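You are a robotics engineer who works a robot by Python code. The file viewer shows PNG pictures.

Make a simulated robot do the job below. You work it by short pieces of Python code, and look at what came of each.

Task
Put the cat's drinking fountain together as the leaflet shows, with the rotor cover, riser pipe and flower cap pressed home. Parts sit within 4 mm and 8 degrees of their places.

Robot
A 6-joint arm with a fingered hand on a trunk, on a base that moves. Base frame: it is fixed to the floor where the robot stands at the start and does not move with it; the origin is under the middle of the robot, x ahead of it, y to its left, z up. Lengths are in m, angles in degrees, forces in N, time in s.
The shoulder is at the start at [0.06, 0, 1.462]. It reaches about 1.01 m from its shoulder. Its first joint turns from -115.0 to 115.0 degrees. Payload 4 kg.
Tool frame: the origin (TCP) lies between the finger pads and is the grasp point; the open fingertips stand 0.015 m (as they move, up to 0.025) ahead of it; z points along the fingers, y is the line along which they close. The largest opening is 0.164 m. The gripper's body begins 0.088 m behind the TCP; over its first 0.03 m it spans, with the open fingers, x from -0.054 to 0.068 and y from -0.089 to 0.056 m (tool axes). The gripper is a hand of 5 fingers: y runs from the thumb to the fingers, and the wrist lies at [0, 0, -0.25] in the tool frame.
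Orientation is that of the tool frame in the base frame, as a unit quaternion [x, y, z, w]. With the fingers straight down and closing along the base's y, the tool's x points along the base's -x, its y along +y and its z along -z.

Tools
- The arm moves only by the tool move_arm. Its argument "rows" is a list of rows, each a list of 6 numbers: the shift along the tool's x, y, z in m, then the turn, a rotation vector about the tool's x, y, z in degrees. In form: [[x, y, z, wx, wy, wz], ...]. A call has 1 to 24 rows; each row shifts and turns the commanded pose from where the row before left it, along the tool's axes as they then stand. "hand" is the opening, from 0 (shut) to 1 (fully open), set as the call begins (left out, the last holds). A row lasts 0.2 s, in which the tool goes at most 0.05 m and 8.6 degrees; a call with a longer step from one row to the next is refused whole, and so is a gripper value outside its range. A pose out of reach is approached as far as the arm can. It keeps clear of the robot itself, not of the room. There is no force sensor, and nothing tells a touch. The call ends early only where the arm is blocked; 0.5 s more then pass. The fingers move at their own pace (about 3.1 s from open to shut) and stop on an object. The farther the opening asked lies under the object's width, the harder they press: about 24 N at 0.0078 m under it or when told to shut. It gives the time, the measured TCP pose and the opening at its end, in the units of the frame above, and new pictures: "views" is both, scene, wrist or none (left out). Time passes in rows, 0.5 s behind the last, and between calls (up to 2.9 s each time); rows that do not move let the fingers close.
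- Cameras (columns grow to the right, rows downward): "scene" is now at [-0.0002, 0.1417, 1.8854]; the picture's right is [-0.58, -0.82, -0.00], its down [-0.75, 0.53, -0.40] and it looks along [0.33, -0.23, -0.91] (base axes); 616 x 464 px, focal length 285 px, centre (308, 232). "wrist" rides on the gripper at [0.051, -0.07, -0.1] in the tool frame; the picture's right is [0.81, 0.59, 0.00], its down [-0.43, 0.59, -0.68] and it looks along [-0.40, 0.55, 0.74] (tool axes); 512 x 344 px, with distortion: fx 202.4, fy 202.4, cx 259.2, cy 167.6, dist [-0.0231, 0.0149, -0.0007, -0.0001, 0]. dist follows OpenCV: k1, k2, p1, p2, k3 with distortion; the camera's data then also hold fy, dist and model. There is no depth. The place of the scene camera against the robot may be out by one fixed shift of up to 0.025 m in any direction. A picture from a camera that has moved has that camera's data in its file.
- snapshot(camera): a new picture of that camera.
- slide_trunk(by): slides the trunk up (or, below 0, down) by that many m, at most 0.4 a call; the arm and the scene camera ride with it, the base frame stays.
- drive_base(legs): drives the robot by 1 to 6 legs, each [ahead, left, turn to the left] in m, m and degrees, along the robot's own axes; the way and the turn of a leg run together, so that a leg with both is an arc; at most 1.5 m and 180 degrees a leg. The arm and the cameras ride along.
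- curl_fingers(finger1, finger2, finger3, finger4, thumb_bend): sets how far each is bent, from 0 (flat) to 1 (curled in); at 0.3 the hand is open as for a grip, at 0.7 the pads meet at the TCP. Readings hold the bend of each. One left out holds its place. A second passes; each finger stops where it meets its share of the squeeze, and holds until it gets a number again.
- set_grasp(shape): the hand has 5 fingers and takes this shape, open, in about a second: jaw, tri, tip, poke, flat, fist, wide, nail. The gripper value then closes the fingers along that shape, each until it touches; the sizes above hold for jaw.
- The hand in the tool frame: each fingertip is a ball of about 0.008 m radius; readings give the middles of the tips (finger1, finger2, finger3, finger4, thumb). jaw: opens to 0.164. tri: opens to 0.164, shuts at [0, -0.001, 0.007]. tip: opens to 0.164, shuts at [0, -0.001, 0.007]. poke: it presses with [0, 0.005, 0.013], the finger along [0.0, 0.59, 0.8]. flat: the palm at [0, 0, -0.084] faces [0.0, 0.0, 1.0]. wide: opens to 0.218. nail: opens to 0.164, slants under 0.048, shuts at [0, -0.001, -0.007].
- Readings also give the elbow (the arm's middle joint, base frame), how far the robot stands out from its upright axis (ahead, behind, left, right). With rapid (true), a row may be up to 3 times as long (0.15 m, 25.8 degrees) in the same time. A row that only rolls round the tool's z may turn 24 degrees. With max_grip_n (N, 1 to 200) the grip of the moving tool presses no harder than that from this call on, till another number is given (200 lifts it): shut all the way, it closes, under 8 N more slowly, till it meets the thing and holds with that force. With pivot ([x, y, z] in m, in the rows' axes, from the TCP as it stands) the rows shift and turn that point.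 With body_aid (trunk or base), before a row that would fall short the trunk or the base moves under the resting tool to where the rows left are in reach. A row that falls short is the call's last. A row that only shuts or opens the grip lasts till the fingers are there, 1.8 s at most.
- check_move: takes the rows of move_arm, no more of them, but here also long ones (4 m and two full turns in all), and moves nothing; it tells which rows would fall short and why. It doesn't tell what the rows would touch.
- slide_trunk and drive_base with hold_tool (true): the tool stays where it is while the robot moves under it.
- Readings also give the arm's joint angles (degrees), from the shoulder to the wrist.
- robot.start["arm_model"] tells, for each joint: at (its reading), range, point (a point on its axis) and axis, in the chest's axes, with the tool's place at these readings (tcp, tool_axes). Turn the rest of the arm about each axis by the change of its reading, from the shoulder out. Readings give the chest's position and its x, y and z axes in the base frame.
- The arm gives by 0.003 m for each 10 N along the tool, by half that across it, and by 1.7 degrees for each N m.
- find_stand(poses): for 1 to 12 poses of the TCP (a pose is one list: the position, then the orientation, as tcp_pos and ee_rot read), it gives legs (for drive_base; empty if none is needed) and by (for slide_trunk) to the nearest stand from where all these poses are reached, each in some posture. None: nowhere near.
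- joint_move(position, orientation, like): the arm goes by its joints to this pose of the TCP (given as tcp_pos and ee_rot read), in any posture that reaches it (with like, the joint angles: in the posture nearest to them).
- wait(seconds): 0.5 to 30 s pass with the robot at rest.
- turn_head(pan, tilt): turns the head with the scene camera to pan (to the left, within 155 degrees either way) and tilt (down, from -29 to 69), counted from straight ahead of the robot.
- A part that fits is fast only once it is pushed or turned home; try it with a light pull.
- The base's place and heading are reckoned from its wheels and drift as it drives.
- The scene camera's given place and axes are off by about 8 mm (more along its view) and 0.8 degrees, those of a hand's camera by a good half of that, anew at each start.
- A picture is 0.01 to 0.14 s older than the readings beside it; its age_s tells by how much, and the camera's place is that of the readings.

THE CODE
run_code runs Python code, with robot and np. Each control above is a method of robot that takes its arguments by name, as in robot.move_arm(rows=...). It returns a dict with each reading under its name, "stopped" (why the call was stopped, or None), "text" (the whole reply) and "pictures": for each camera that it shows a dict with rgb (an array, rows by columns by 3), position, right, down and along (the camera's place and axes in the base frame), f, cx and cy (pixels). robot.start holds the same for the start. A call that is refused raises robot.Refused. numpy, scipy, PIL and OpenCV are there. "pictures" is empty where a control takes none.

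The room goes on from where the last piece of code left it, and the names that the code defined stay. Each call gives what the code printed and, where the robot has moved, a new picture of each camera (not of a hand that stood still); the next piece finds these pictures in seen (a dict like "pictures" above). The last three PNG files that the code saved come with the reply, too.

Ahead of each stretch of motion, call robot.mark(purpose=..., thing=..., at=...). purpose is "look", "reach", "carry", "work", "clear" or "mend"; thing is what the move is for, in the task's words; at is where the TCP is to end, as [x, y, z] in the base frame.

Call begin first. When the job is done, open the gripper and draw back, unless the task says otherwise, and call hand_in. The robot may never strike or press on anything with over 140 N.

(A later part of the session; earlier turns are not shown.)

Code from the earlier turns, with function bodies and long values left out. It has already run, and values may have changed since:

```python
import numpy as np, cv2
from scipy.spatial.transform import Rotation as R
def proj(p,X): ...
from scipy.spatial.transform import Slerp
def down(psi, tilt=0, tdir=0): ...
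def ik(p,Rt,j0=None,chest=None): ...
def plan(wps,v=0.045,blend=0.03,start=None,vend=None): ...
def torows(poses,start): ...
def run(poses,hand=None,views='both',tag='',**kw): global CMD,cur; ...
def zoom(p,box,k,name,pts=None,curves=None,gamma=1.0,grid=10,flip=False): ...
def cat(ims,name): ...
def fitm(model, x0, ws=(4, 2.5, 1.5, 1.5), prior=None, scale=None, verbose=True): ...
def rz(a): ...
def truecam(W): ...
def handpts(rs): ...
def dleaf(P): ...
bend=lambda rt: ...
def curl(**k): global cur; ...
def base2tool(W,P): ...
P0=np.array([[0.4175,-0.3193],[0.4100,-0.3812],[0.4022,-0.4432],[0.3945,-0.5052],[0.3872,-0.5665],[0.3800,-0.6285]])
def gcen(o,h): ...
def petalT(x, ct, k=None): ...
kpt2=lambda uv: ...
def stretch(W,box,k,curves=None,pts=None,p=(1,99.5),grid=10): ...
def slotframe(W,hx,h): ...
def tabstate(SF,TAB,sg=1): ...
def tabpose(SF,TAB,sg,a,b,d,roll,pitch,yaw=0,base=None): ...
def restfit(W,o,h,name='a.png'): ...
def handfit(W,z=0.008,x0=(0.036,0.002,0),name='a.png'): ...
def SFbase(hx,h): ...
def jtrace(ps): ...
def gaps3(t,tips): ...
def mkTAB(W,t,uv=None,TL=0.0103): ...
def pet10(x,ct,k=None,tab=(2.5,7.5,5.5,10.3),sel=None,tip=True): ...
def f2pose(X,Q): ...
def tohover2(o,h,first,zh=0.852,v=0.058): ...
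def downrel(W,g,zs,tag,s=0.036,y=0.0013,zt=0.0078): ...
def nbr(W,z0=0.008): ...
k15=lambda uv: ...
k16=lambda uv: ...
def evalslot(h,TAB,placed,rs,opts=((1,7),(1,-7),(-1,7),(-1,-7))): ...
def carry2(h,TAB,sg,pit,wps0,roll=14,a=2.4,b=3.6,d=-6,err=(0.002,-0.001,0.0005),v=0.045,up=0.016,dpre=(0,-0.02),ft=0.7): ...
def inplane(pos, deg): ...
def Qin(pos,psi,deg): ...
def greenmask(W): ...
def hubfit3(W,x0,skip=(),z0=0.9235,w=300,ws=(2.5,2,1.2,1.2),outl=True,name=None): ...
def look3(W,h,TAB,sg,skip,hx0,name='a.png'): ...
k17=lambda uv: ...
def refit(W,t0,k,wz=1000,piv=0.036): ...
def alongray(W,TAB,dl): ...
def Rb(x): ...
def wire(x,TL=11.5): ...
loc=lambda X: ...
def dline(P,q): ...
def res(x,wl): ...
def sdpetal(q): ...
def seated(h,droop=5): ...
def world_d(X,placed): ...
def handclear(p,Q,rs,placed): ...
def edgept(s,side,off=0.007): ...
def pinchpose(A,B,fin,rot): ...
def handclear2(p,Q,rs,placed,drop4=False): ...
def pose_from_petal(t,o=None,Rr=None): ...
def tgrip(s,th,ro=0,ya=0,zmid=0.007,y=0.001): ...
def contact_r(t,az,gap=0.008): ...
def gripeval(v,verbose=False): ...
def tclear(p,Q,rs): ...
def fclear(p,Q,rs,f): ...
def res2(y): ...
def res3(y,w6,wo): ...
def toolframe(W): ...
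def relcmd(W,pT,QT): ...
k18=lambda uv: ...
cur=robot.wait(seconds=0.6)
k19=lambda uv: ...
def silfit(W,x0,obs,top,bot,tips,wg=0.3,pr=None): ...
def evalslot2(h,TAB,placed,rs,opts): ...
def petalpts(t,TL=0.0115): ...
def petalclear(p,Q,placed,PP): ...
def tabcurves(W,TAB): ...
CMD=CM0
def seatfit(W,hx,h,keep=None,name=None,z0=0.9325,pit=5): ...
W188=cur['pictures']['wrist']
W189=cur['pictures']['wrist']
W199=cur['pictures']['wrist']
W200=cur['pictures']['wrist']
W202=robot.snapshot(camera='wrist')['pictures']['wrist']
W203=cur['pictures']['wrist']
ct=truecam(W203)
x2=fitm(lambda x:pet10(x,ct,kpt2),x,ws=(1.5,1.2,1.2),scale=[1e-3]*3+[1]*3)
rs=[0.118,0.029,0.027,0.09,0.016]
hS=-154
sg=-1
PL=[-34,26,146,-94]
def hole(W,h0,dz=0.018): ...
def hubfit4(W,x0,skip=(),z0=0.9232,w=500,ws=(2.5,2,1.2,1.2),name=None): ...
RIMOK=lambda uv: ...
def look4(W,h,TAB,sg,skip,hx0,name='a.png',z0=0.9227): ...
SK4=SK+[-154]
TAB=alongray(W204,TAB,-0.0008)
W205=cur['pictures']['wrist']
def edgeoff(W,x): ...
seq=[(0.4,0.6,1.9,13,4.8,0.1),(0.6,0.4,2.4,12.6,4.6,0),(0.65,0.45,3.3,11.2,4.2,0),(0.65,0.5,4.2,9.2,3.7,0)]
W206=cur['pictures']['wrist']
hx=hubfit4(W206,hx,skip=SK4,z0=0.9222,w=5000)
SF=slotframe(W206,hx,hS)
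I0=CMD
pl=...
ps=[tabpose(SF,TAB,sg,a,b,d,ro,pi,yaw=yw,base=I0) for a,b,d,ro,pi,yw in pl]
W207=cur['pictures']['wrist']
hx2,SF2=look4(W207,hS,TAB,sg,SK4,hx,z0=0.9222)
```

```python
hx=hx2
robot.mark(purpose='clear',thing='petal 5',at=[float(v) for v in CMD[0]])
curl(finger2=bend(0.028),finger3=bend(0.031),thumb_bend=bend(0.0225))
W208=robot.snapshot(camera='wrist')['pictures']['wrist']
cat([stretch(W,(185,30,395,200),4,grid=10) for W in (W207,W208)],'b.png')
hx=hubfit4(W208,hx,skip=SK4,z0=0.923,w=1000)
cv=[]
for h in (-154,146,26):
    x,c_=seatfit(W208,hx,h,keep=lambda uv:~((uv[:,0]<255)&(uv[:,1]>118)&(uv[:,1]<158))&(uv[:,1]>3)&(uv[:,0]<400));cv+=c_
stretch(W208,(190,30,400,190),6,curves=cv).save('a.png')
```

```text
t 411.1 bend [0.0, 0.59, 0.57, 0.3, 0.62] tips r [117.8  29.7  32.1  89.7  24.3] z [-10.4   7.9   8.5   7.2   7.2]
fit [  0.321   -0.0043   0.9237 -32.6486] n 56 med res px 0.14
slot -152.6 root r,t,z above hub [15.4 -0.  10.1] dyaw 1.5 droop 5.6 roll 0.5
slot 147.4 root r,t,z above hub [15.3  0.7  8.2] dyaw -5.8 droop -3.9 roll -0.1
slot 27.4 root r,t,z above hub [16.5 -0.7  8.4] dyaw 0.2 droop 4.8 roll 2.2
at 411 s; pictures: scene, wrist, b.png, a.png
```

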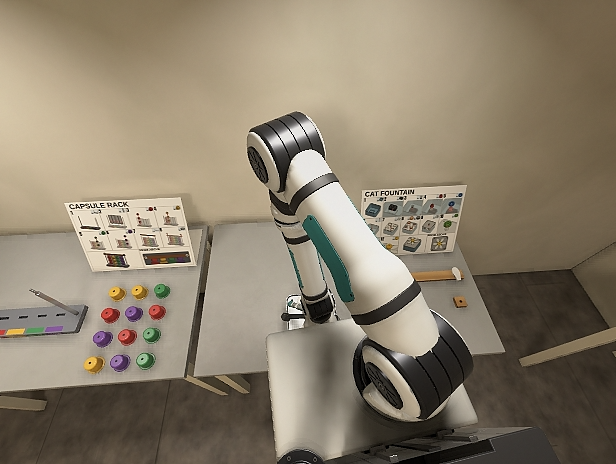

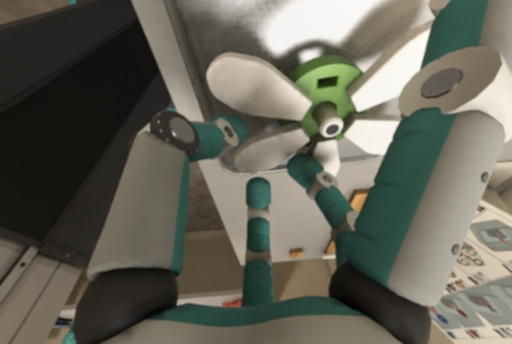

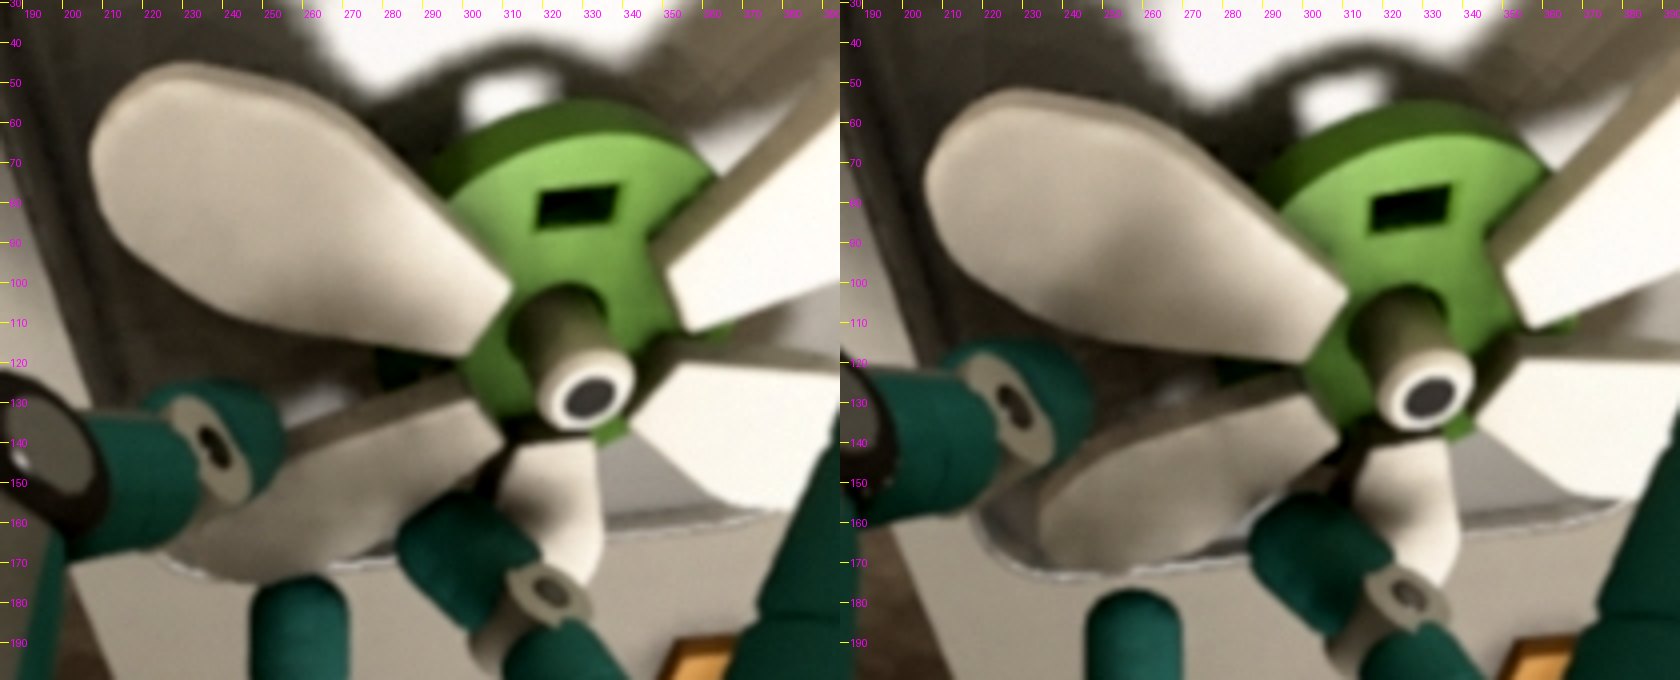

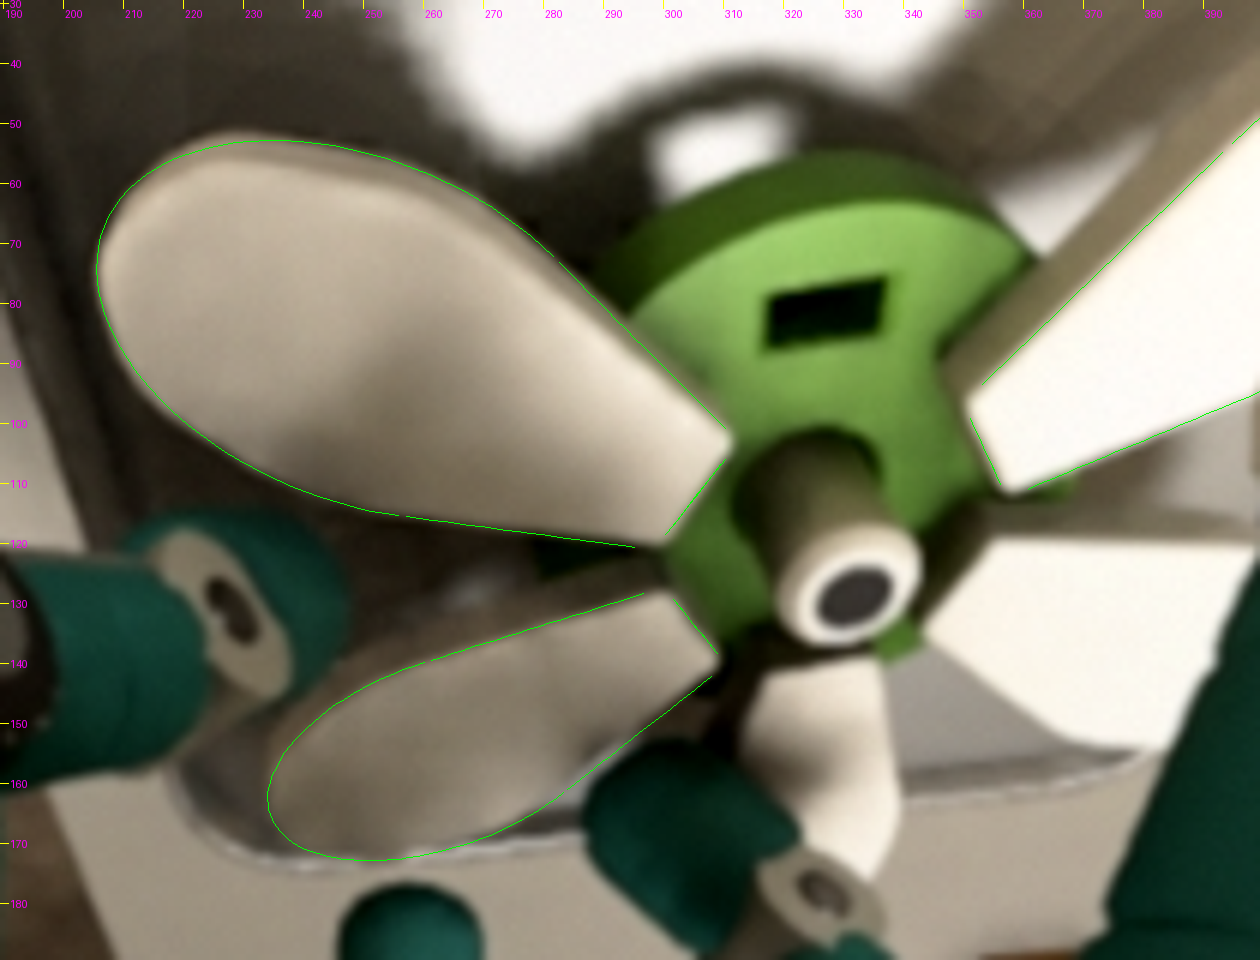

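```python
HX=np.array([0.3208,-0.005,0.9232,-33.0]);PL=[-33,27,147,-93,-153]
p,Q=CMD
Qm=Slerp([0,1],R.concatenate([Q,down(-145)]))(0.5)
first=[(p+[0,0,0.016],Q),(p+[0.006,-0.02,0.027],Qm),(np.array([0.305,-0.14,0.97]),down(-118))]
o=P0[5]+[0.001,0];h=-6.3
g_=gcen(o,h)+rz(h).apply([0,-0.0015,0])-[0.0035,0,0]
wps=first+[(np.array([0.355,-0.36,0.955]),down(-55)),(np.r_[g_[:2]+[-0.012,0.03],0.90],down(-9)),(np.r_[g_[:2]+[-0.002,0.003],0.872],down(h)),(np.r_[g_[:2],0.852],down(h))]
ps=[(p+[0,0,0.008],Q)]+plan(wps,v=0.07,blend=0.015,vend=0.012,start=(p+[0,0,0.008],Q))
print(len(ps),jtrace(ps));print(np.round([q[0] for q in ps],3))
rs2=[0.118,0.030,0.032,0.09,0.024]
for p_,Q_ in ps[:6]: print(handclear2(p_,Q_,rs2,PL))
P_,Rr_=handpts(rs2);print([int((dleaf(p_+Q_.apply(P_))-Rr_).min()*1000) for p_,Q_ in ps[-8:]])
print(robot.check_move(rows=torows(ps,CMD)[:24])['text'][:300])
```

```text
17 [[142, 16, -22, 74], [144, 9, -20, 67], [144, 5, -19, 48], [142, 2, -16, 29], [140, 0, -13, 10], [137, 0, -10, -9], [133, 0, -6, -28], [128, -1, -2, -44], [123, 1, 2, -63], [117, 0, 6, -78], [107, 0, 12, -94], [95, 0, 19, -109], [81, 0, 26, -124], [67, 0, 34, -136], [55, 0, 38, -140], [48, 0, 41, -141], [44, 0, 42, -141]]
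[[ 0.271 -0.022  0.95 ]
 [ 0.277 -0.041  0.967]
 [ 0.287 -0.078  0.969]
 [ 0.298 -0.114  0.97 ]
 [ 0.308 -0.152  0.969]
 [ 0.317 -0.193  0.966]
 [ 0.326 -0.234  0.964]
 [ 0.336 -0.275  0.961]
 [ 0.345 -0.317  0.958]
 [ 0.355 -0.358  0.955]
 [ 0.366 -0.419  0.942]
 [ 0.378 -0.482  0.928]
 [ 0.39  -0.544  0.913]
 [ 0.4   -0.597  0.901]
 [ 0.409 -0.623  0.881]
 [ 0.412 -0.632  0.864]
 [ 0.414 -0.634  0.852]]
{'pipe': (24.7, 2), 'hub': (16.9, 2), 'lid': (42.8, 5), -33: (31.0, 2), 27: (31.3, 1), 147: (10.7, 5), -93: (10.1, 2), -153: (8.7, 2)}
{'pipe': (40.8, 2), 'hub': (36.3, 2), 'lid': (61.5, 3), -33: (43.8, 2), 27: (40.7, 1), 147: (33.7, 5), -93: (24.7, 2), -153: (22.5, 5)}
{'pipe': (40.9, 1), 'hub': (47.4, 1), 'lid': (62.9, 2), -33: (48.4, 1), 27: (39.1, 1), 147: (51.3, 1), -93: (28.9, 2), -153: (29.1, 5)}
{'pipe': (30.7, 1), 'hub': (47.9, 1), 'lid': (63.4, 5), -33: (39.1, 1), 27: (38.7, 1), 147: (45.2, 1), -93: (42.9, 1), -153: (47.1, 1)}
{'pipe': (36.5, 1), 'hub': (48.2, 1), 'lid': (79.8, 2), -33: (42.2, 1), 27: (50.4, 1), 147: (51.5, 1), -93: (40.0, 1), -153: (43.0, 1)}
{'pipe': (66.0, 1), 'hub': (59.9, 1), 'lid': (75.7, 1), -33: (64.1, 1), 27: (81.7, 1), 147: (77.5, 1), -93: (40.8, 1), -153: (54.5, 1)}
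[203, 175, 141, 110, 85, 64, 51, 44]
every row is in reach
fingertips at the last pose, as now bent (base frame): [[0.302, -0.658, 0.861], [0.402, -0.608, 0.843], [0.439, -0.61, 0.842], [0.5, -0.671, 0.844], [0.415, -0.658, 0.844]]
at 411 s; pictures: scene, wrist
```

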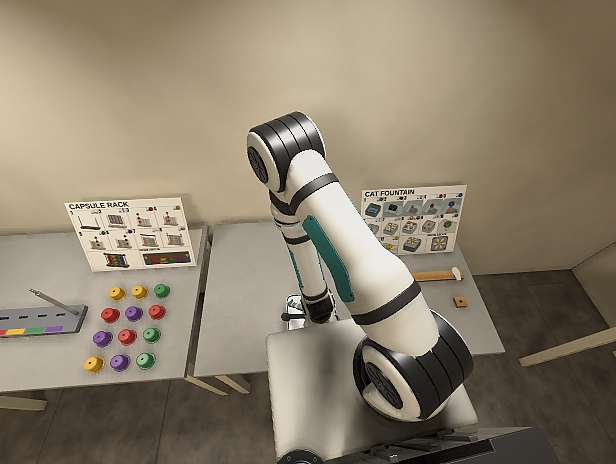

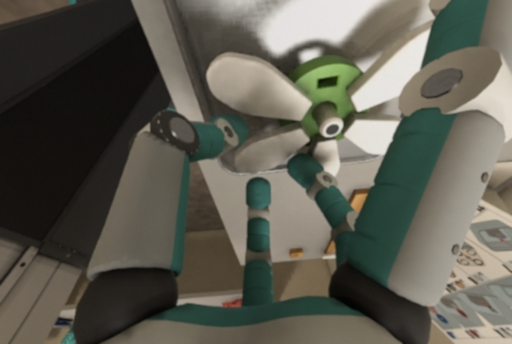

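```python
robot.mark(purpose='reach',thing='petal 6',at=[float(v) for v in ps[-1][0]])
run(ps,views='both',rapid=True);W209=cur['pictures']['wrist'];S209=cur['pictures']['scene']
print(np.array(cur['fingertips'])[[1,2,4]]*1000)
g=restfit(W209,P0[5]+[0.001,0],-6.3,'b.png')
o=base2tool(W209,[g[0],g[1],0.8232]);print(o*1e3)
zoom(S209,(280,285,345,335),14,'a.png',grid=10)
```

```text
t 415.6 tcp [ 0.4184 -0.634   0.852 ] err mm [ 4.8 -0.   0. ] rot err [0.  0.  0.1] w 0.0984 j [56.5, 93.9, 0.0, 44.1, 0.1, 42.0, -140.4] chest z 1.4397 stopped None
[[ 16.9  22.3   7.3]
 [-19.2  26.9   7.4]
 [ -0.5 -25.3   6.6]]
fit [ 0.3813 -0.627  -6.7864] n 108 med res px 0.42
[37.5448  1.0743 26.0836]
at 416 s; pictures: scene, wrist, b.png, a.png
```

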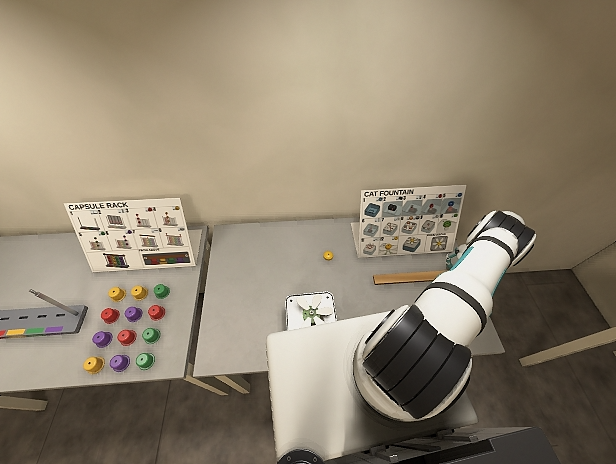

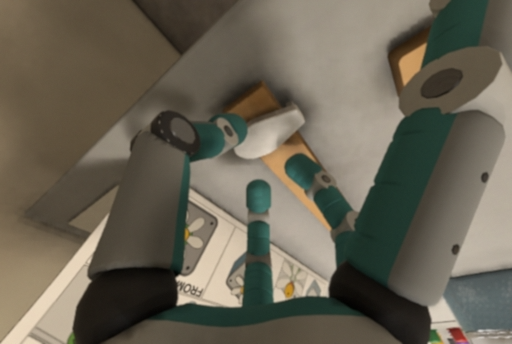

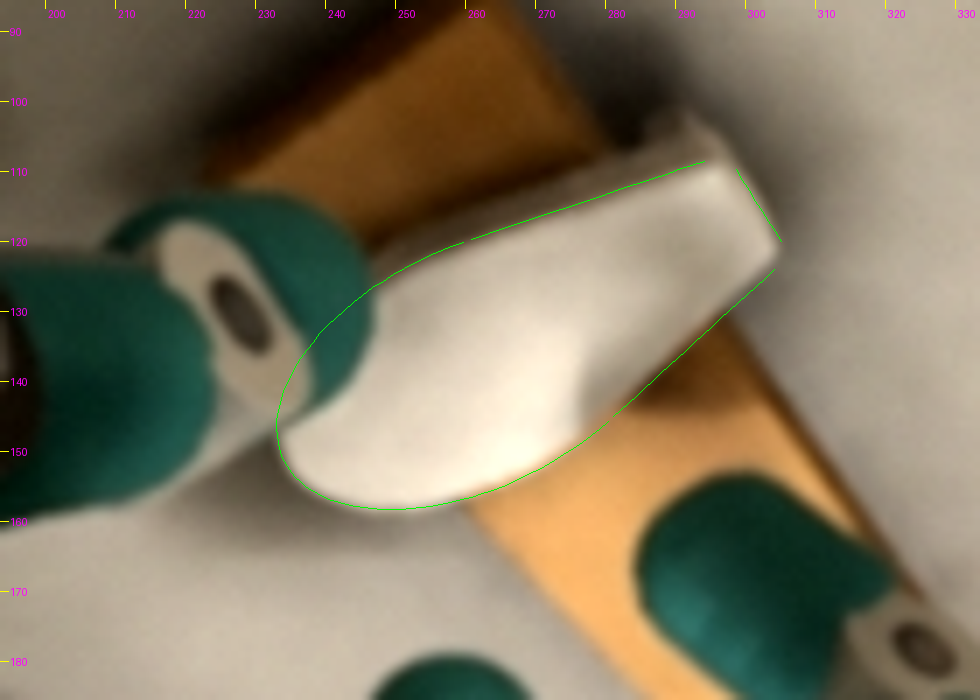

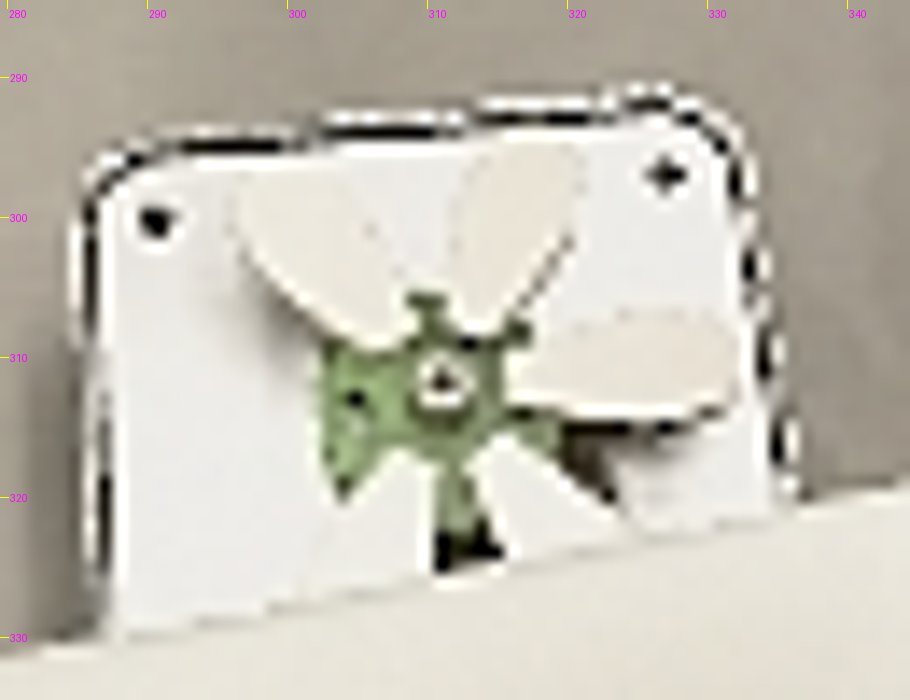

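```python
kp=lambda uv:(uv[:,0]>251)|(uv[:,1]>150)
for W in (W188,W199,W209,seen['wrist']):
    c_=truecam(W)
    xt=fitm(lambda x:petalT(x,c_,kp),[0.0365,0.001,0.028,0],ws=(3,1.5,1.2),verbose=False);print(xt*[1e3,1e3,1e3,1],W.get('age_s'))
cat([stretch(W,(222,95,322,170),8,grid=5) for W in (W188,seen['wrist'])],'b.png')
```

```text
[36.5105  0.9818 28.6958  0.1257] 0.044
[36.2313  0.5208 29.581   0.0183] 0.041
[35.7561  2.7531 29.7633  0.2471] 0.037
[35.733   2.7885 29.8056  0.2714] 0.037
at 416 s; pictures: b.png
```

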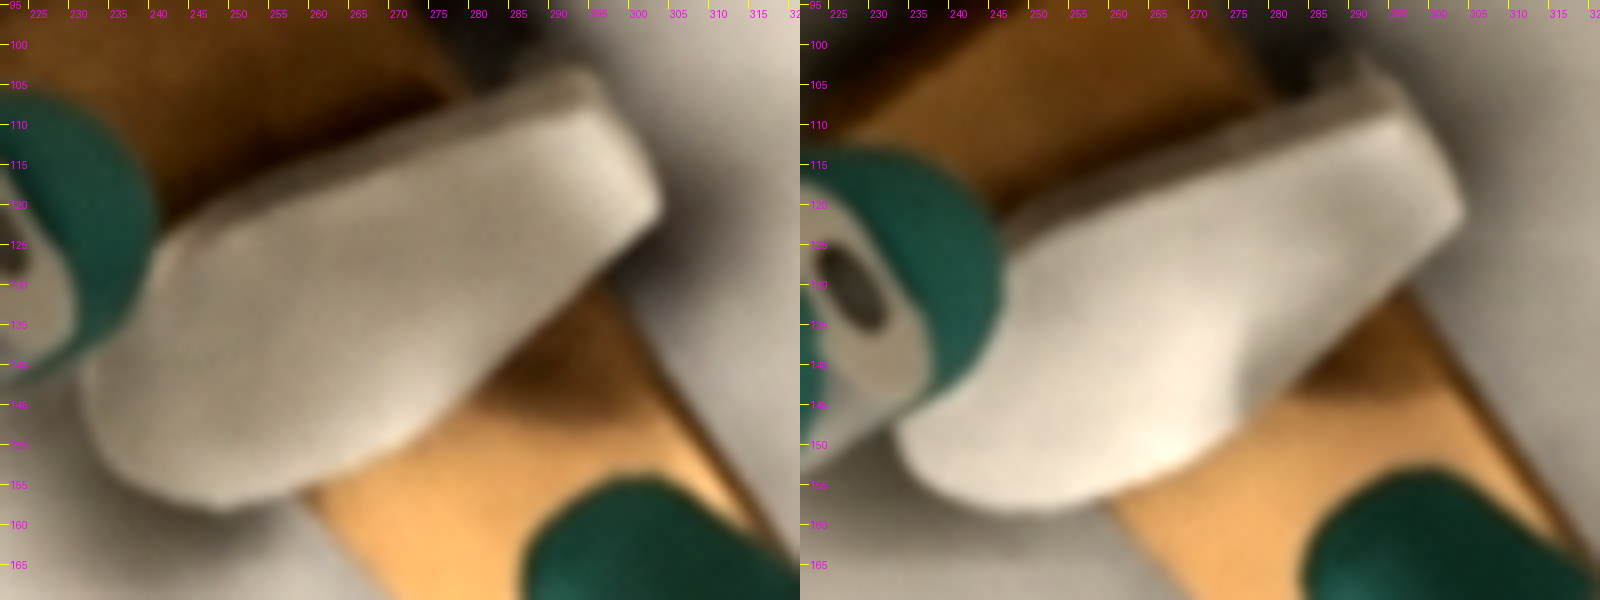

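```python
p,Q=CMD;d=Q.apply([0.0361-0.0355,0.0023-0.0010,0.0290-0.0073]);Q2=down(-6.5)
ps=[(p+d*[f1,f1,f2],Q2) for f1,f2 in((0.8,0.4),(1,0.78),(1,0.95),(1,1))]
robot.mark(purpose='reach',thing='petal 6',at=[float(v) for v in ps[-1][0]])
run(ps,views='wrist',tag='petal6 down',max_grip_n=12);W210=cur['pictures']['wrist']
print(np.array(cur['fingertips'])[[1,2,4]]*1000)
c_=truecam(W210)
xt=fitm(lambda x:petalT(x,c_,kpt2),[0.0355,0.001,0.007,0],ws=(3,1.5,1.2),verbose=False);print(xt*[1e3,1e3,1e3,1])
for W in (W189,W200): print(fitm(lambda x:petalT(x,c_ if 0 else truecam(W),kpt2),[0.0355,0.002,0.007,0],ws=(3,1.5,1.2),verbose=False)*[1e3,1e3,1e3,1])
cat([stretch(W,(222,100,322,185),8,grid=5) for W in (W189,W210)],'b.png')
```

```text
t 417.5 tcp [ 0.4173 -0.6307  0.8297] err mm [ 4.1  1.9 -0.6] rot err [ 0.1 -0.   0.3] w 0.0984 j [56.5, 97.9, 0.0, 39.5, 0.1, 42.6, -140.4] chest z 1.4397 stopped None
[[ 16.9  22.3   7.3]
 [-19.3  25.5   6.5]
 [ -0.5 -25.3   6.6]]
[35.3804  0.2366  7.061   0.3983]
[35.6908  2.0511  7.3019 -0.0767]
[35.7286  1.9462  6.5965  0.3   ]
at 417 s; pictures: scene, wrist, b.png
```

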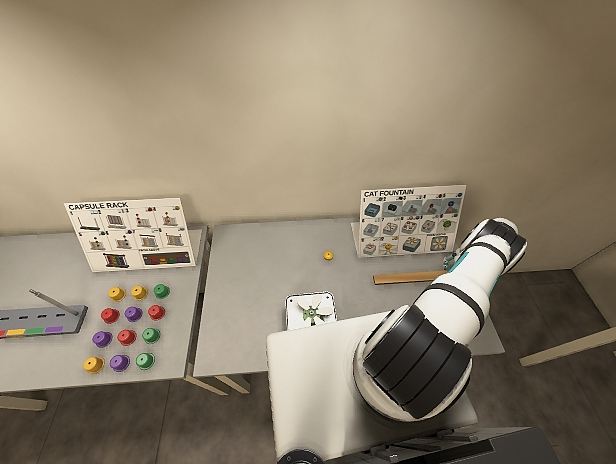

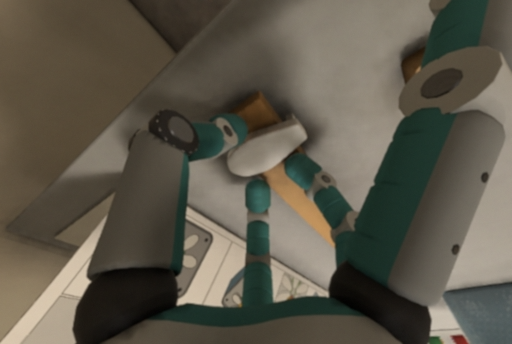

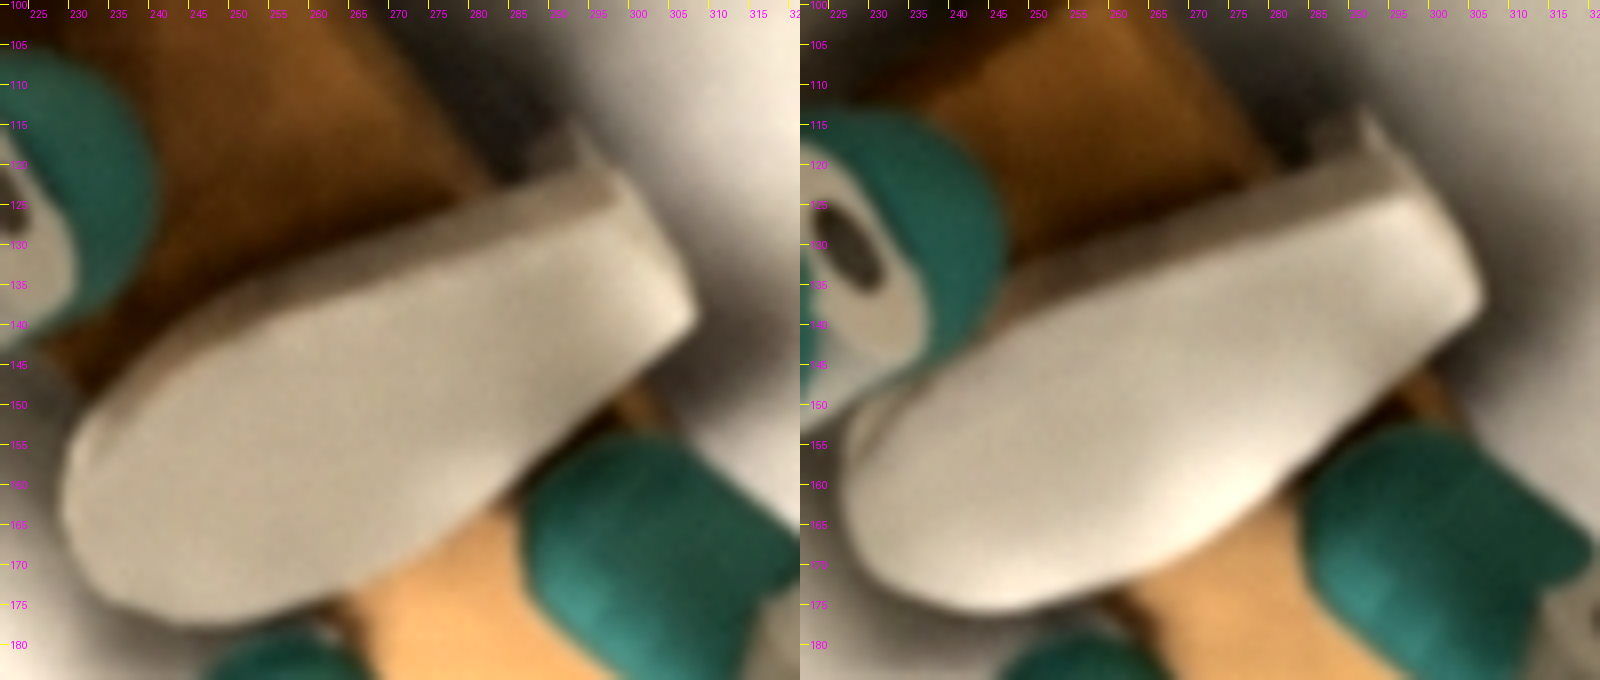

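```python
curl(finger2=bend(0.018),finger3=bend(0.020),thumb_bend=bend(0.015))
W211=robot.snapshot(camera='wrist')['pictures']['wrist']
print(np.array(cur['fingertips'])[[1,2,4]]*1000,cur['tcp_pos'])
t=handfit(W211,0.008,x0=(0.035,0.0005,0));print(t*[1e3,1e3,1e3,1,1,1],gaps3(t,cur['fingertips']))
cat([stretch(W,(222,100,322,185),8,grid=5) for W in (W202,W211)],'b.png')
```

```text
t 418.7 bend [0.0, 0.62, 0.62, 0.3, 0.65] tips r [117.8  23.6  23.5  89.7  22.4] z [-10.4   8.8   8.1   7.2   9.2]
[[ 12.7  19.9   8.8]
 [-15.5  17.7   8.1]
 [  0.4 -22.4   9.2]] [0.4171, -0.6308, 0.831]
fit [0.0351 0.0004 1.5878] n 67 med res px 0.23
[35.0751  0.4223  8.      1.5878  0.      0.    ] (array([7.1888, 6.2244, 6.8532]), array([-0.8, -0.1, -1.2]))
at 419 s; pictures: scene, wrist, a.png, b.png
```

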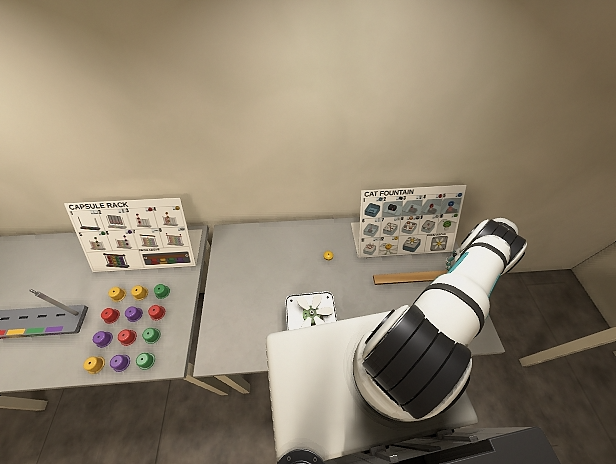

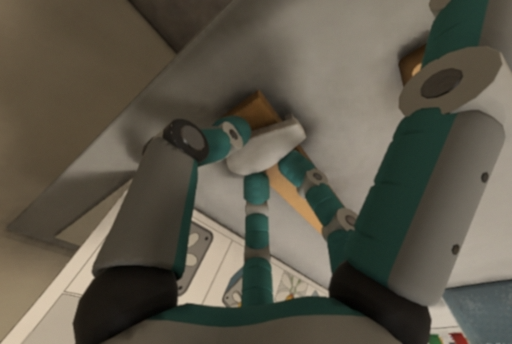

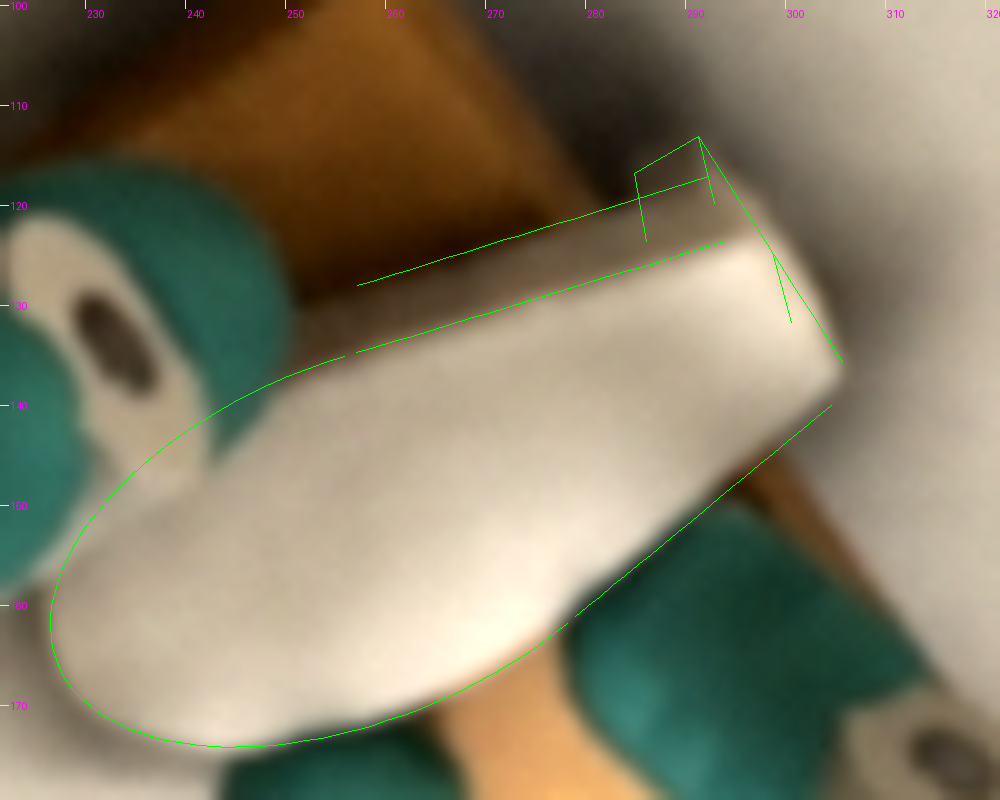

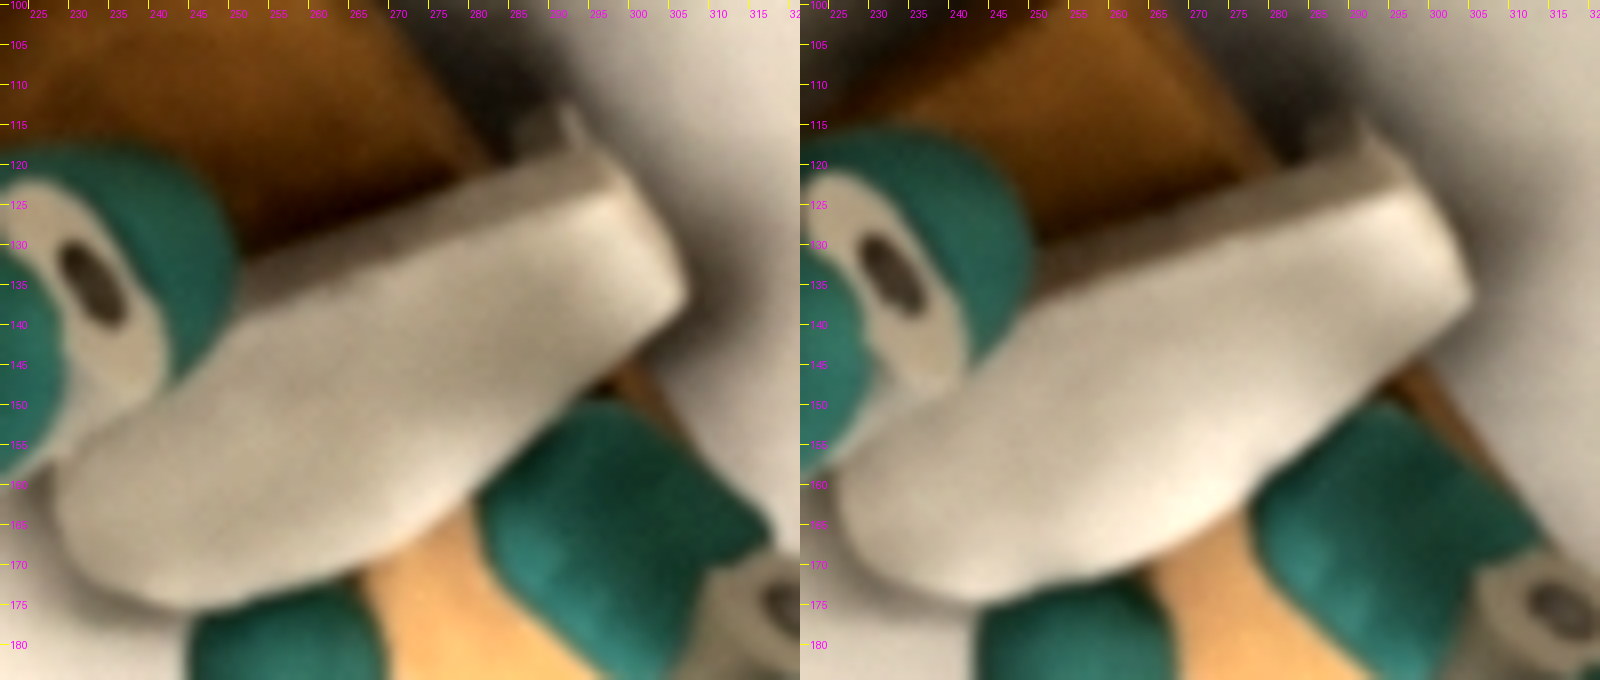

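```python
p,Q=CMD
ps=[(p-[0,0,0.0015],Q),(p-[0,0,0.0025],Q),(p+[0,0,0.002],Q),(p+[0,0,0.009],Q),(p+[-0.001,0.001,0.019],Q),(p+[-0.003,0.005,0.030],Q)]
robot.mark(purpose='carry',thing='petal 6',at=[float(v) for v in ps[-1][0]])
run(ps,views='wrist',tag='petal6 lift',max_grip_n=9);W212=cur['pictures']['wrist']
print(np.array(cur['fingertips'])[[1,2,4]]*1000,cur['tcp_pos'])
cat([stretch(W,(222,100,322,185),8,grid=5) for W in (W203,W212)],'b.png')
```

```text
t 420.3 tcp [ 0.4129 -0.6257  0.8595] err mm [ 2.7  1.9 -0.8] rot err [ 0.1 -0.   0.2] w 0.0989 j [56.6, 90.5, 0.0, 49.9, 0.1, 39.5, -140.4] chest z 1.4399 stopped None
[[ 14.   19.2   9.9]
 [-15.   16.9   7.7]
 [  0.4 -22.4   9.2]] [0.4129, -0.6257, 0.8595]
at 420 s; pictures: scene, wrist, b.png
```

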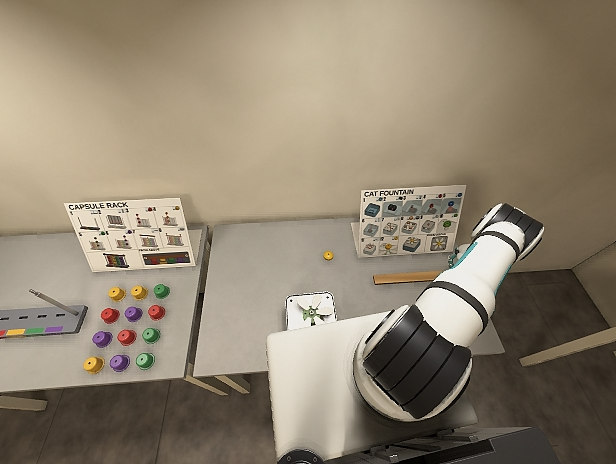

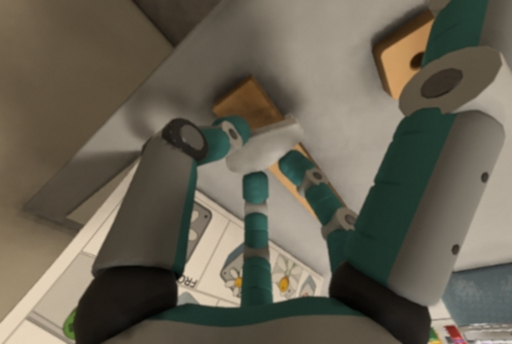

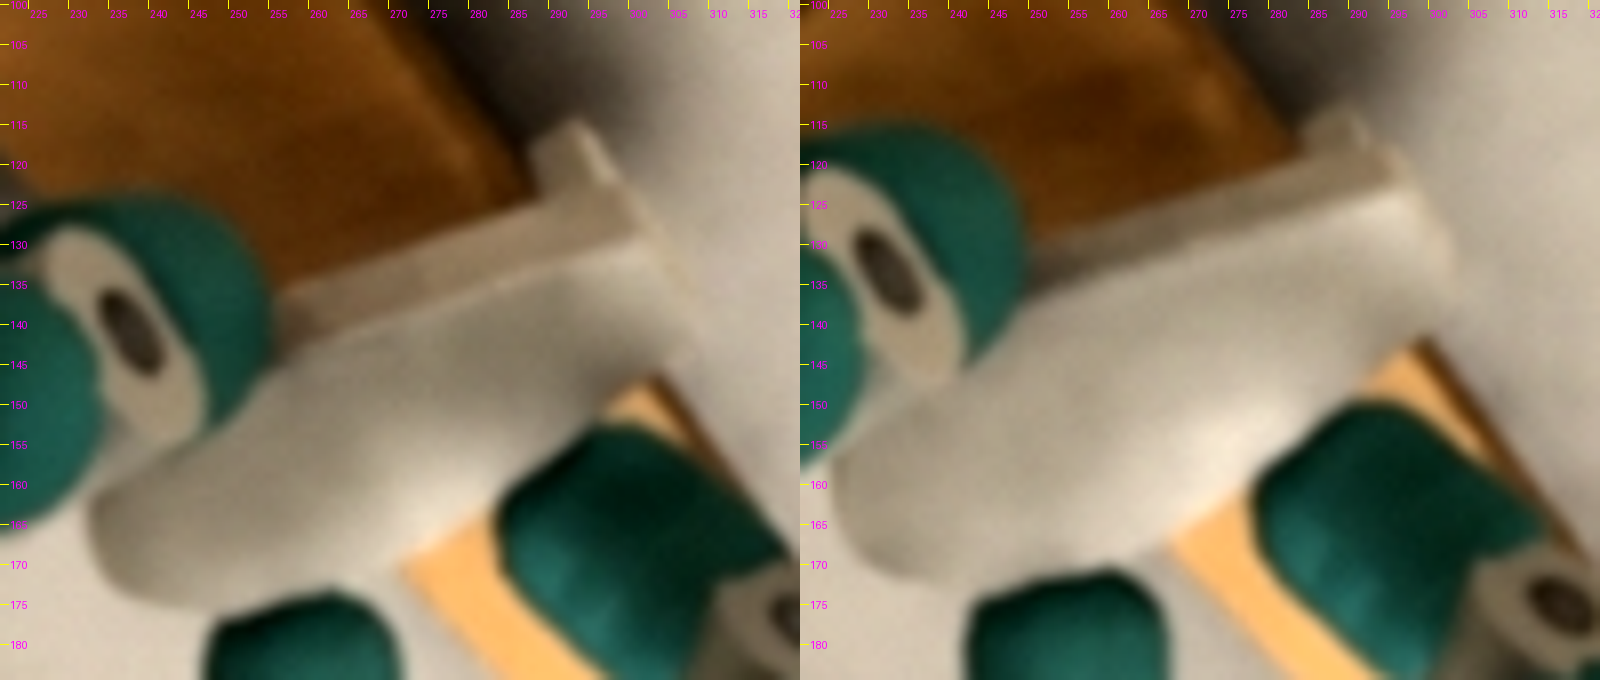

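```python
tips=cur['fingertips'];ct=truecam(W212)
obs=[((0,-6.8,0),(296.6,122.3)),((0,-6.8,-8),(295.2,116.0)),((2.5,-5.5,-18.6),(290.3,112.2)),((7.5,-5.5,-18.6),(283.8,115.9))]
top=[(258,134.2),(270,130.3),(282,126.7),(225.6,160),(230,168.5),(238,172),(268,166),(294,145.8)]
bot=[(255,128.5),(265,125.2),(275,122)]
t0=np.array([0.034,0.0,0.009,1.5,0,2])
x=silfit(W212,t0,obs,top,bot,tips,wg=0.5)
x2=fitm(lambda x:pet10(x,ct,kpt2),x,ws=(1.5,1.2,1.2),scale=[1e-3]*3+[1]*3)
print(np.round(x2*[1e3,1e3,1e3,1,1,1],1),gaps3(x2,tips))
cat([stretch(W212,(222,100,322,185),8,grid=5,curves=[proj(ct,P) for _,P,_,_ in pet10(q,ct)]) for q in (x,x2)],'a.png')
zoom(W212,(275,105,310,140),25,'b.png',gamma=1,grid=5)
tH=(x+x2)/2
TAB=mkTAB(W212,tH,(283.8,115.9),TL=0.0105)
I0=(np.zeros(3),R.identity());rs=[0.118,0.024,0.0226,0.09,0.0224]
def evalslot3(h,TAB,placed,rs,opts):
    SFb=SFbase(HX,h)
    for sg_,pit in opts:
        ins=[tabpose(SFb,TAB,sg_,*q,base=I0) for q in ((0.5,3,-6,13,pit),(0.4,0.3,2.2,13,pit),(0.5,0.5,4.2,9.5,pit*0.85),(0.5,0.4,8,4,pit*0.6))]
        j=np.array([-25,55,0,135,0,-15,-65-h]);js=[]
        for p,Q in ins: j,e=ik(p,Q,j0=j);js.append([int(v) for v in j[3:]])
        print(h,sg_,pit,js);
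        for p,Q in (ins[1],ins[-1]): print('    ',handclear2(p,Q,rs,placed))
evalslot3(87,TAB,PL,rs,[(-1,-6.5),(-1,5),(1,-6.5),(1,5)])
```

```text
[33.9  2.3 11.7  3.8 -1.4  1.2] [[6.3, 5.6, 7.6], [1.7, 3.2, 1.2]] [ 0.3  0.3 -0.4  0.3 -0.3 -0.2 -0.  -0.4  0.5  0.1  0.1  0.3  0.3  0.
  0.1  0.8  0.6  0.2  0.  -0.1 -0.4  0.5]
fit [ 0.0343  0.0025  0.0122  3.7423 -3.4238  2.6398] n 96 med res px 0.18
[34.3  2.5 12.2  3.7 -3.4  2.6] (array([6.0769, 5.1052, 7.7098]), array([ 2.0143,  2.4523, -0.128 ]))
L model [26.2 -4.2 29.9] seen [26.2 -3.8 29.9]
87 -1 -6.5 [[140, 5, -27, -156], [139, 5, -28, -156], [137, 3, -22, -155], [133, -1, -13, -152]]
     {'pipe': (24.0, 2), 'hub': (13.7, 2), 'lid': (47.0, 3), -33: (34.6, 1), 27: (21.6, 5), 147: (4.7, 2), -93: (34.1, 1), -153: (26.2, 2)}
     {'pipe': (22.2, 2), 'hub': (9.8, 2), 'lid': (42.0, 3), -33: (25.7, 1), 27: (12.9, 5), 147: (2.6, 2), -93: (30.7, 1), -153: (25.0, 2)}
87 -1 5 [[135, 42, -19, -181], [134, 41, -19, -179], [133, 39, -15, -182], [130, 39, -8, -187]]
     {'pipe': (27.7, 2), 'hub': (13.7, 2), 'lid': (38.3, 3), -33: (46.0, 1), 27: (20.0, 5), 147: (4.4, 2), -93: (46.1, 1), -153: (30.9, 2)}
     {'pipe': (24.8, 2), 'hub': (9.9, 2), 'lid': (36.7, 3), -33: (31.8, 1), 27: (13.1, 5), 147: (3.2, 2), -93: (37.0, 1), -153: (28.1, 2)}
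87 1 -6.5 [[125, 38, 14, -200], [123, 39, 14, -201], [126, 48, 9, -209], [128, 104, 4, -261]]
     {'pipe': (19.9, 2), 'hub': (20.0, 2), 'lid': (45.0, 1), -33: (18.3, 1), 27: (9.4, 5), 147: (14.8, 2), -93: (32.6, 1), -153: (29.9, 2)}
     {'pipe': (20.1, 2), 'hub': (11.5, 2), 'lid': (43.0, 5), -33: (20.6, 1), 27: (9.4, 5), 147: (6.0, 2), -93: (31.1, 1), -153: (25.6, 2)}
87 1 5 [[120, 2, 18, -157], [119, 2, 18, -157], [122, 0, 12, -153], [126, -19, 4, -132]]
     {'pipe': (23.9, 2), 'hub': (18.8, 2), 'lid': (40.7, 5), -33: (26.7, 1), 27: (10.0, 5), 147: (15.0, 2), -93: (42.9, 1), -153: (33.5, 2)}
     {'pipe': (22.9, 2), 'hub': (11.2, 2), 'lid': (39.1, 3), -33: (26.0, 1), 27: (10.0, 5), 147: (6.6, 2), -93: (36.8, 1), -153: (28.6, 2)}
at 420 s; pictures: a.png, b.png
```

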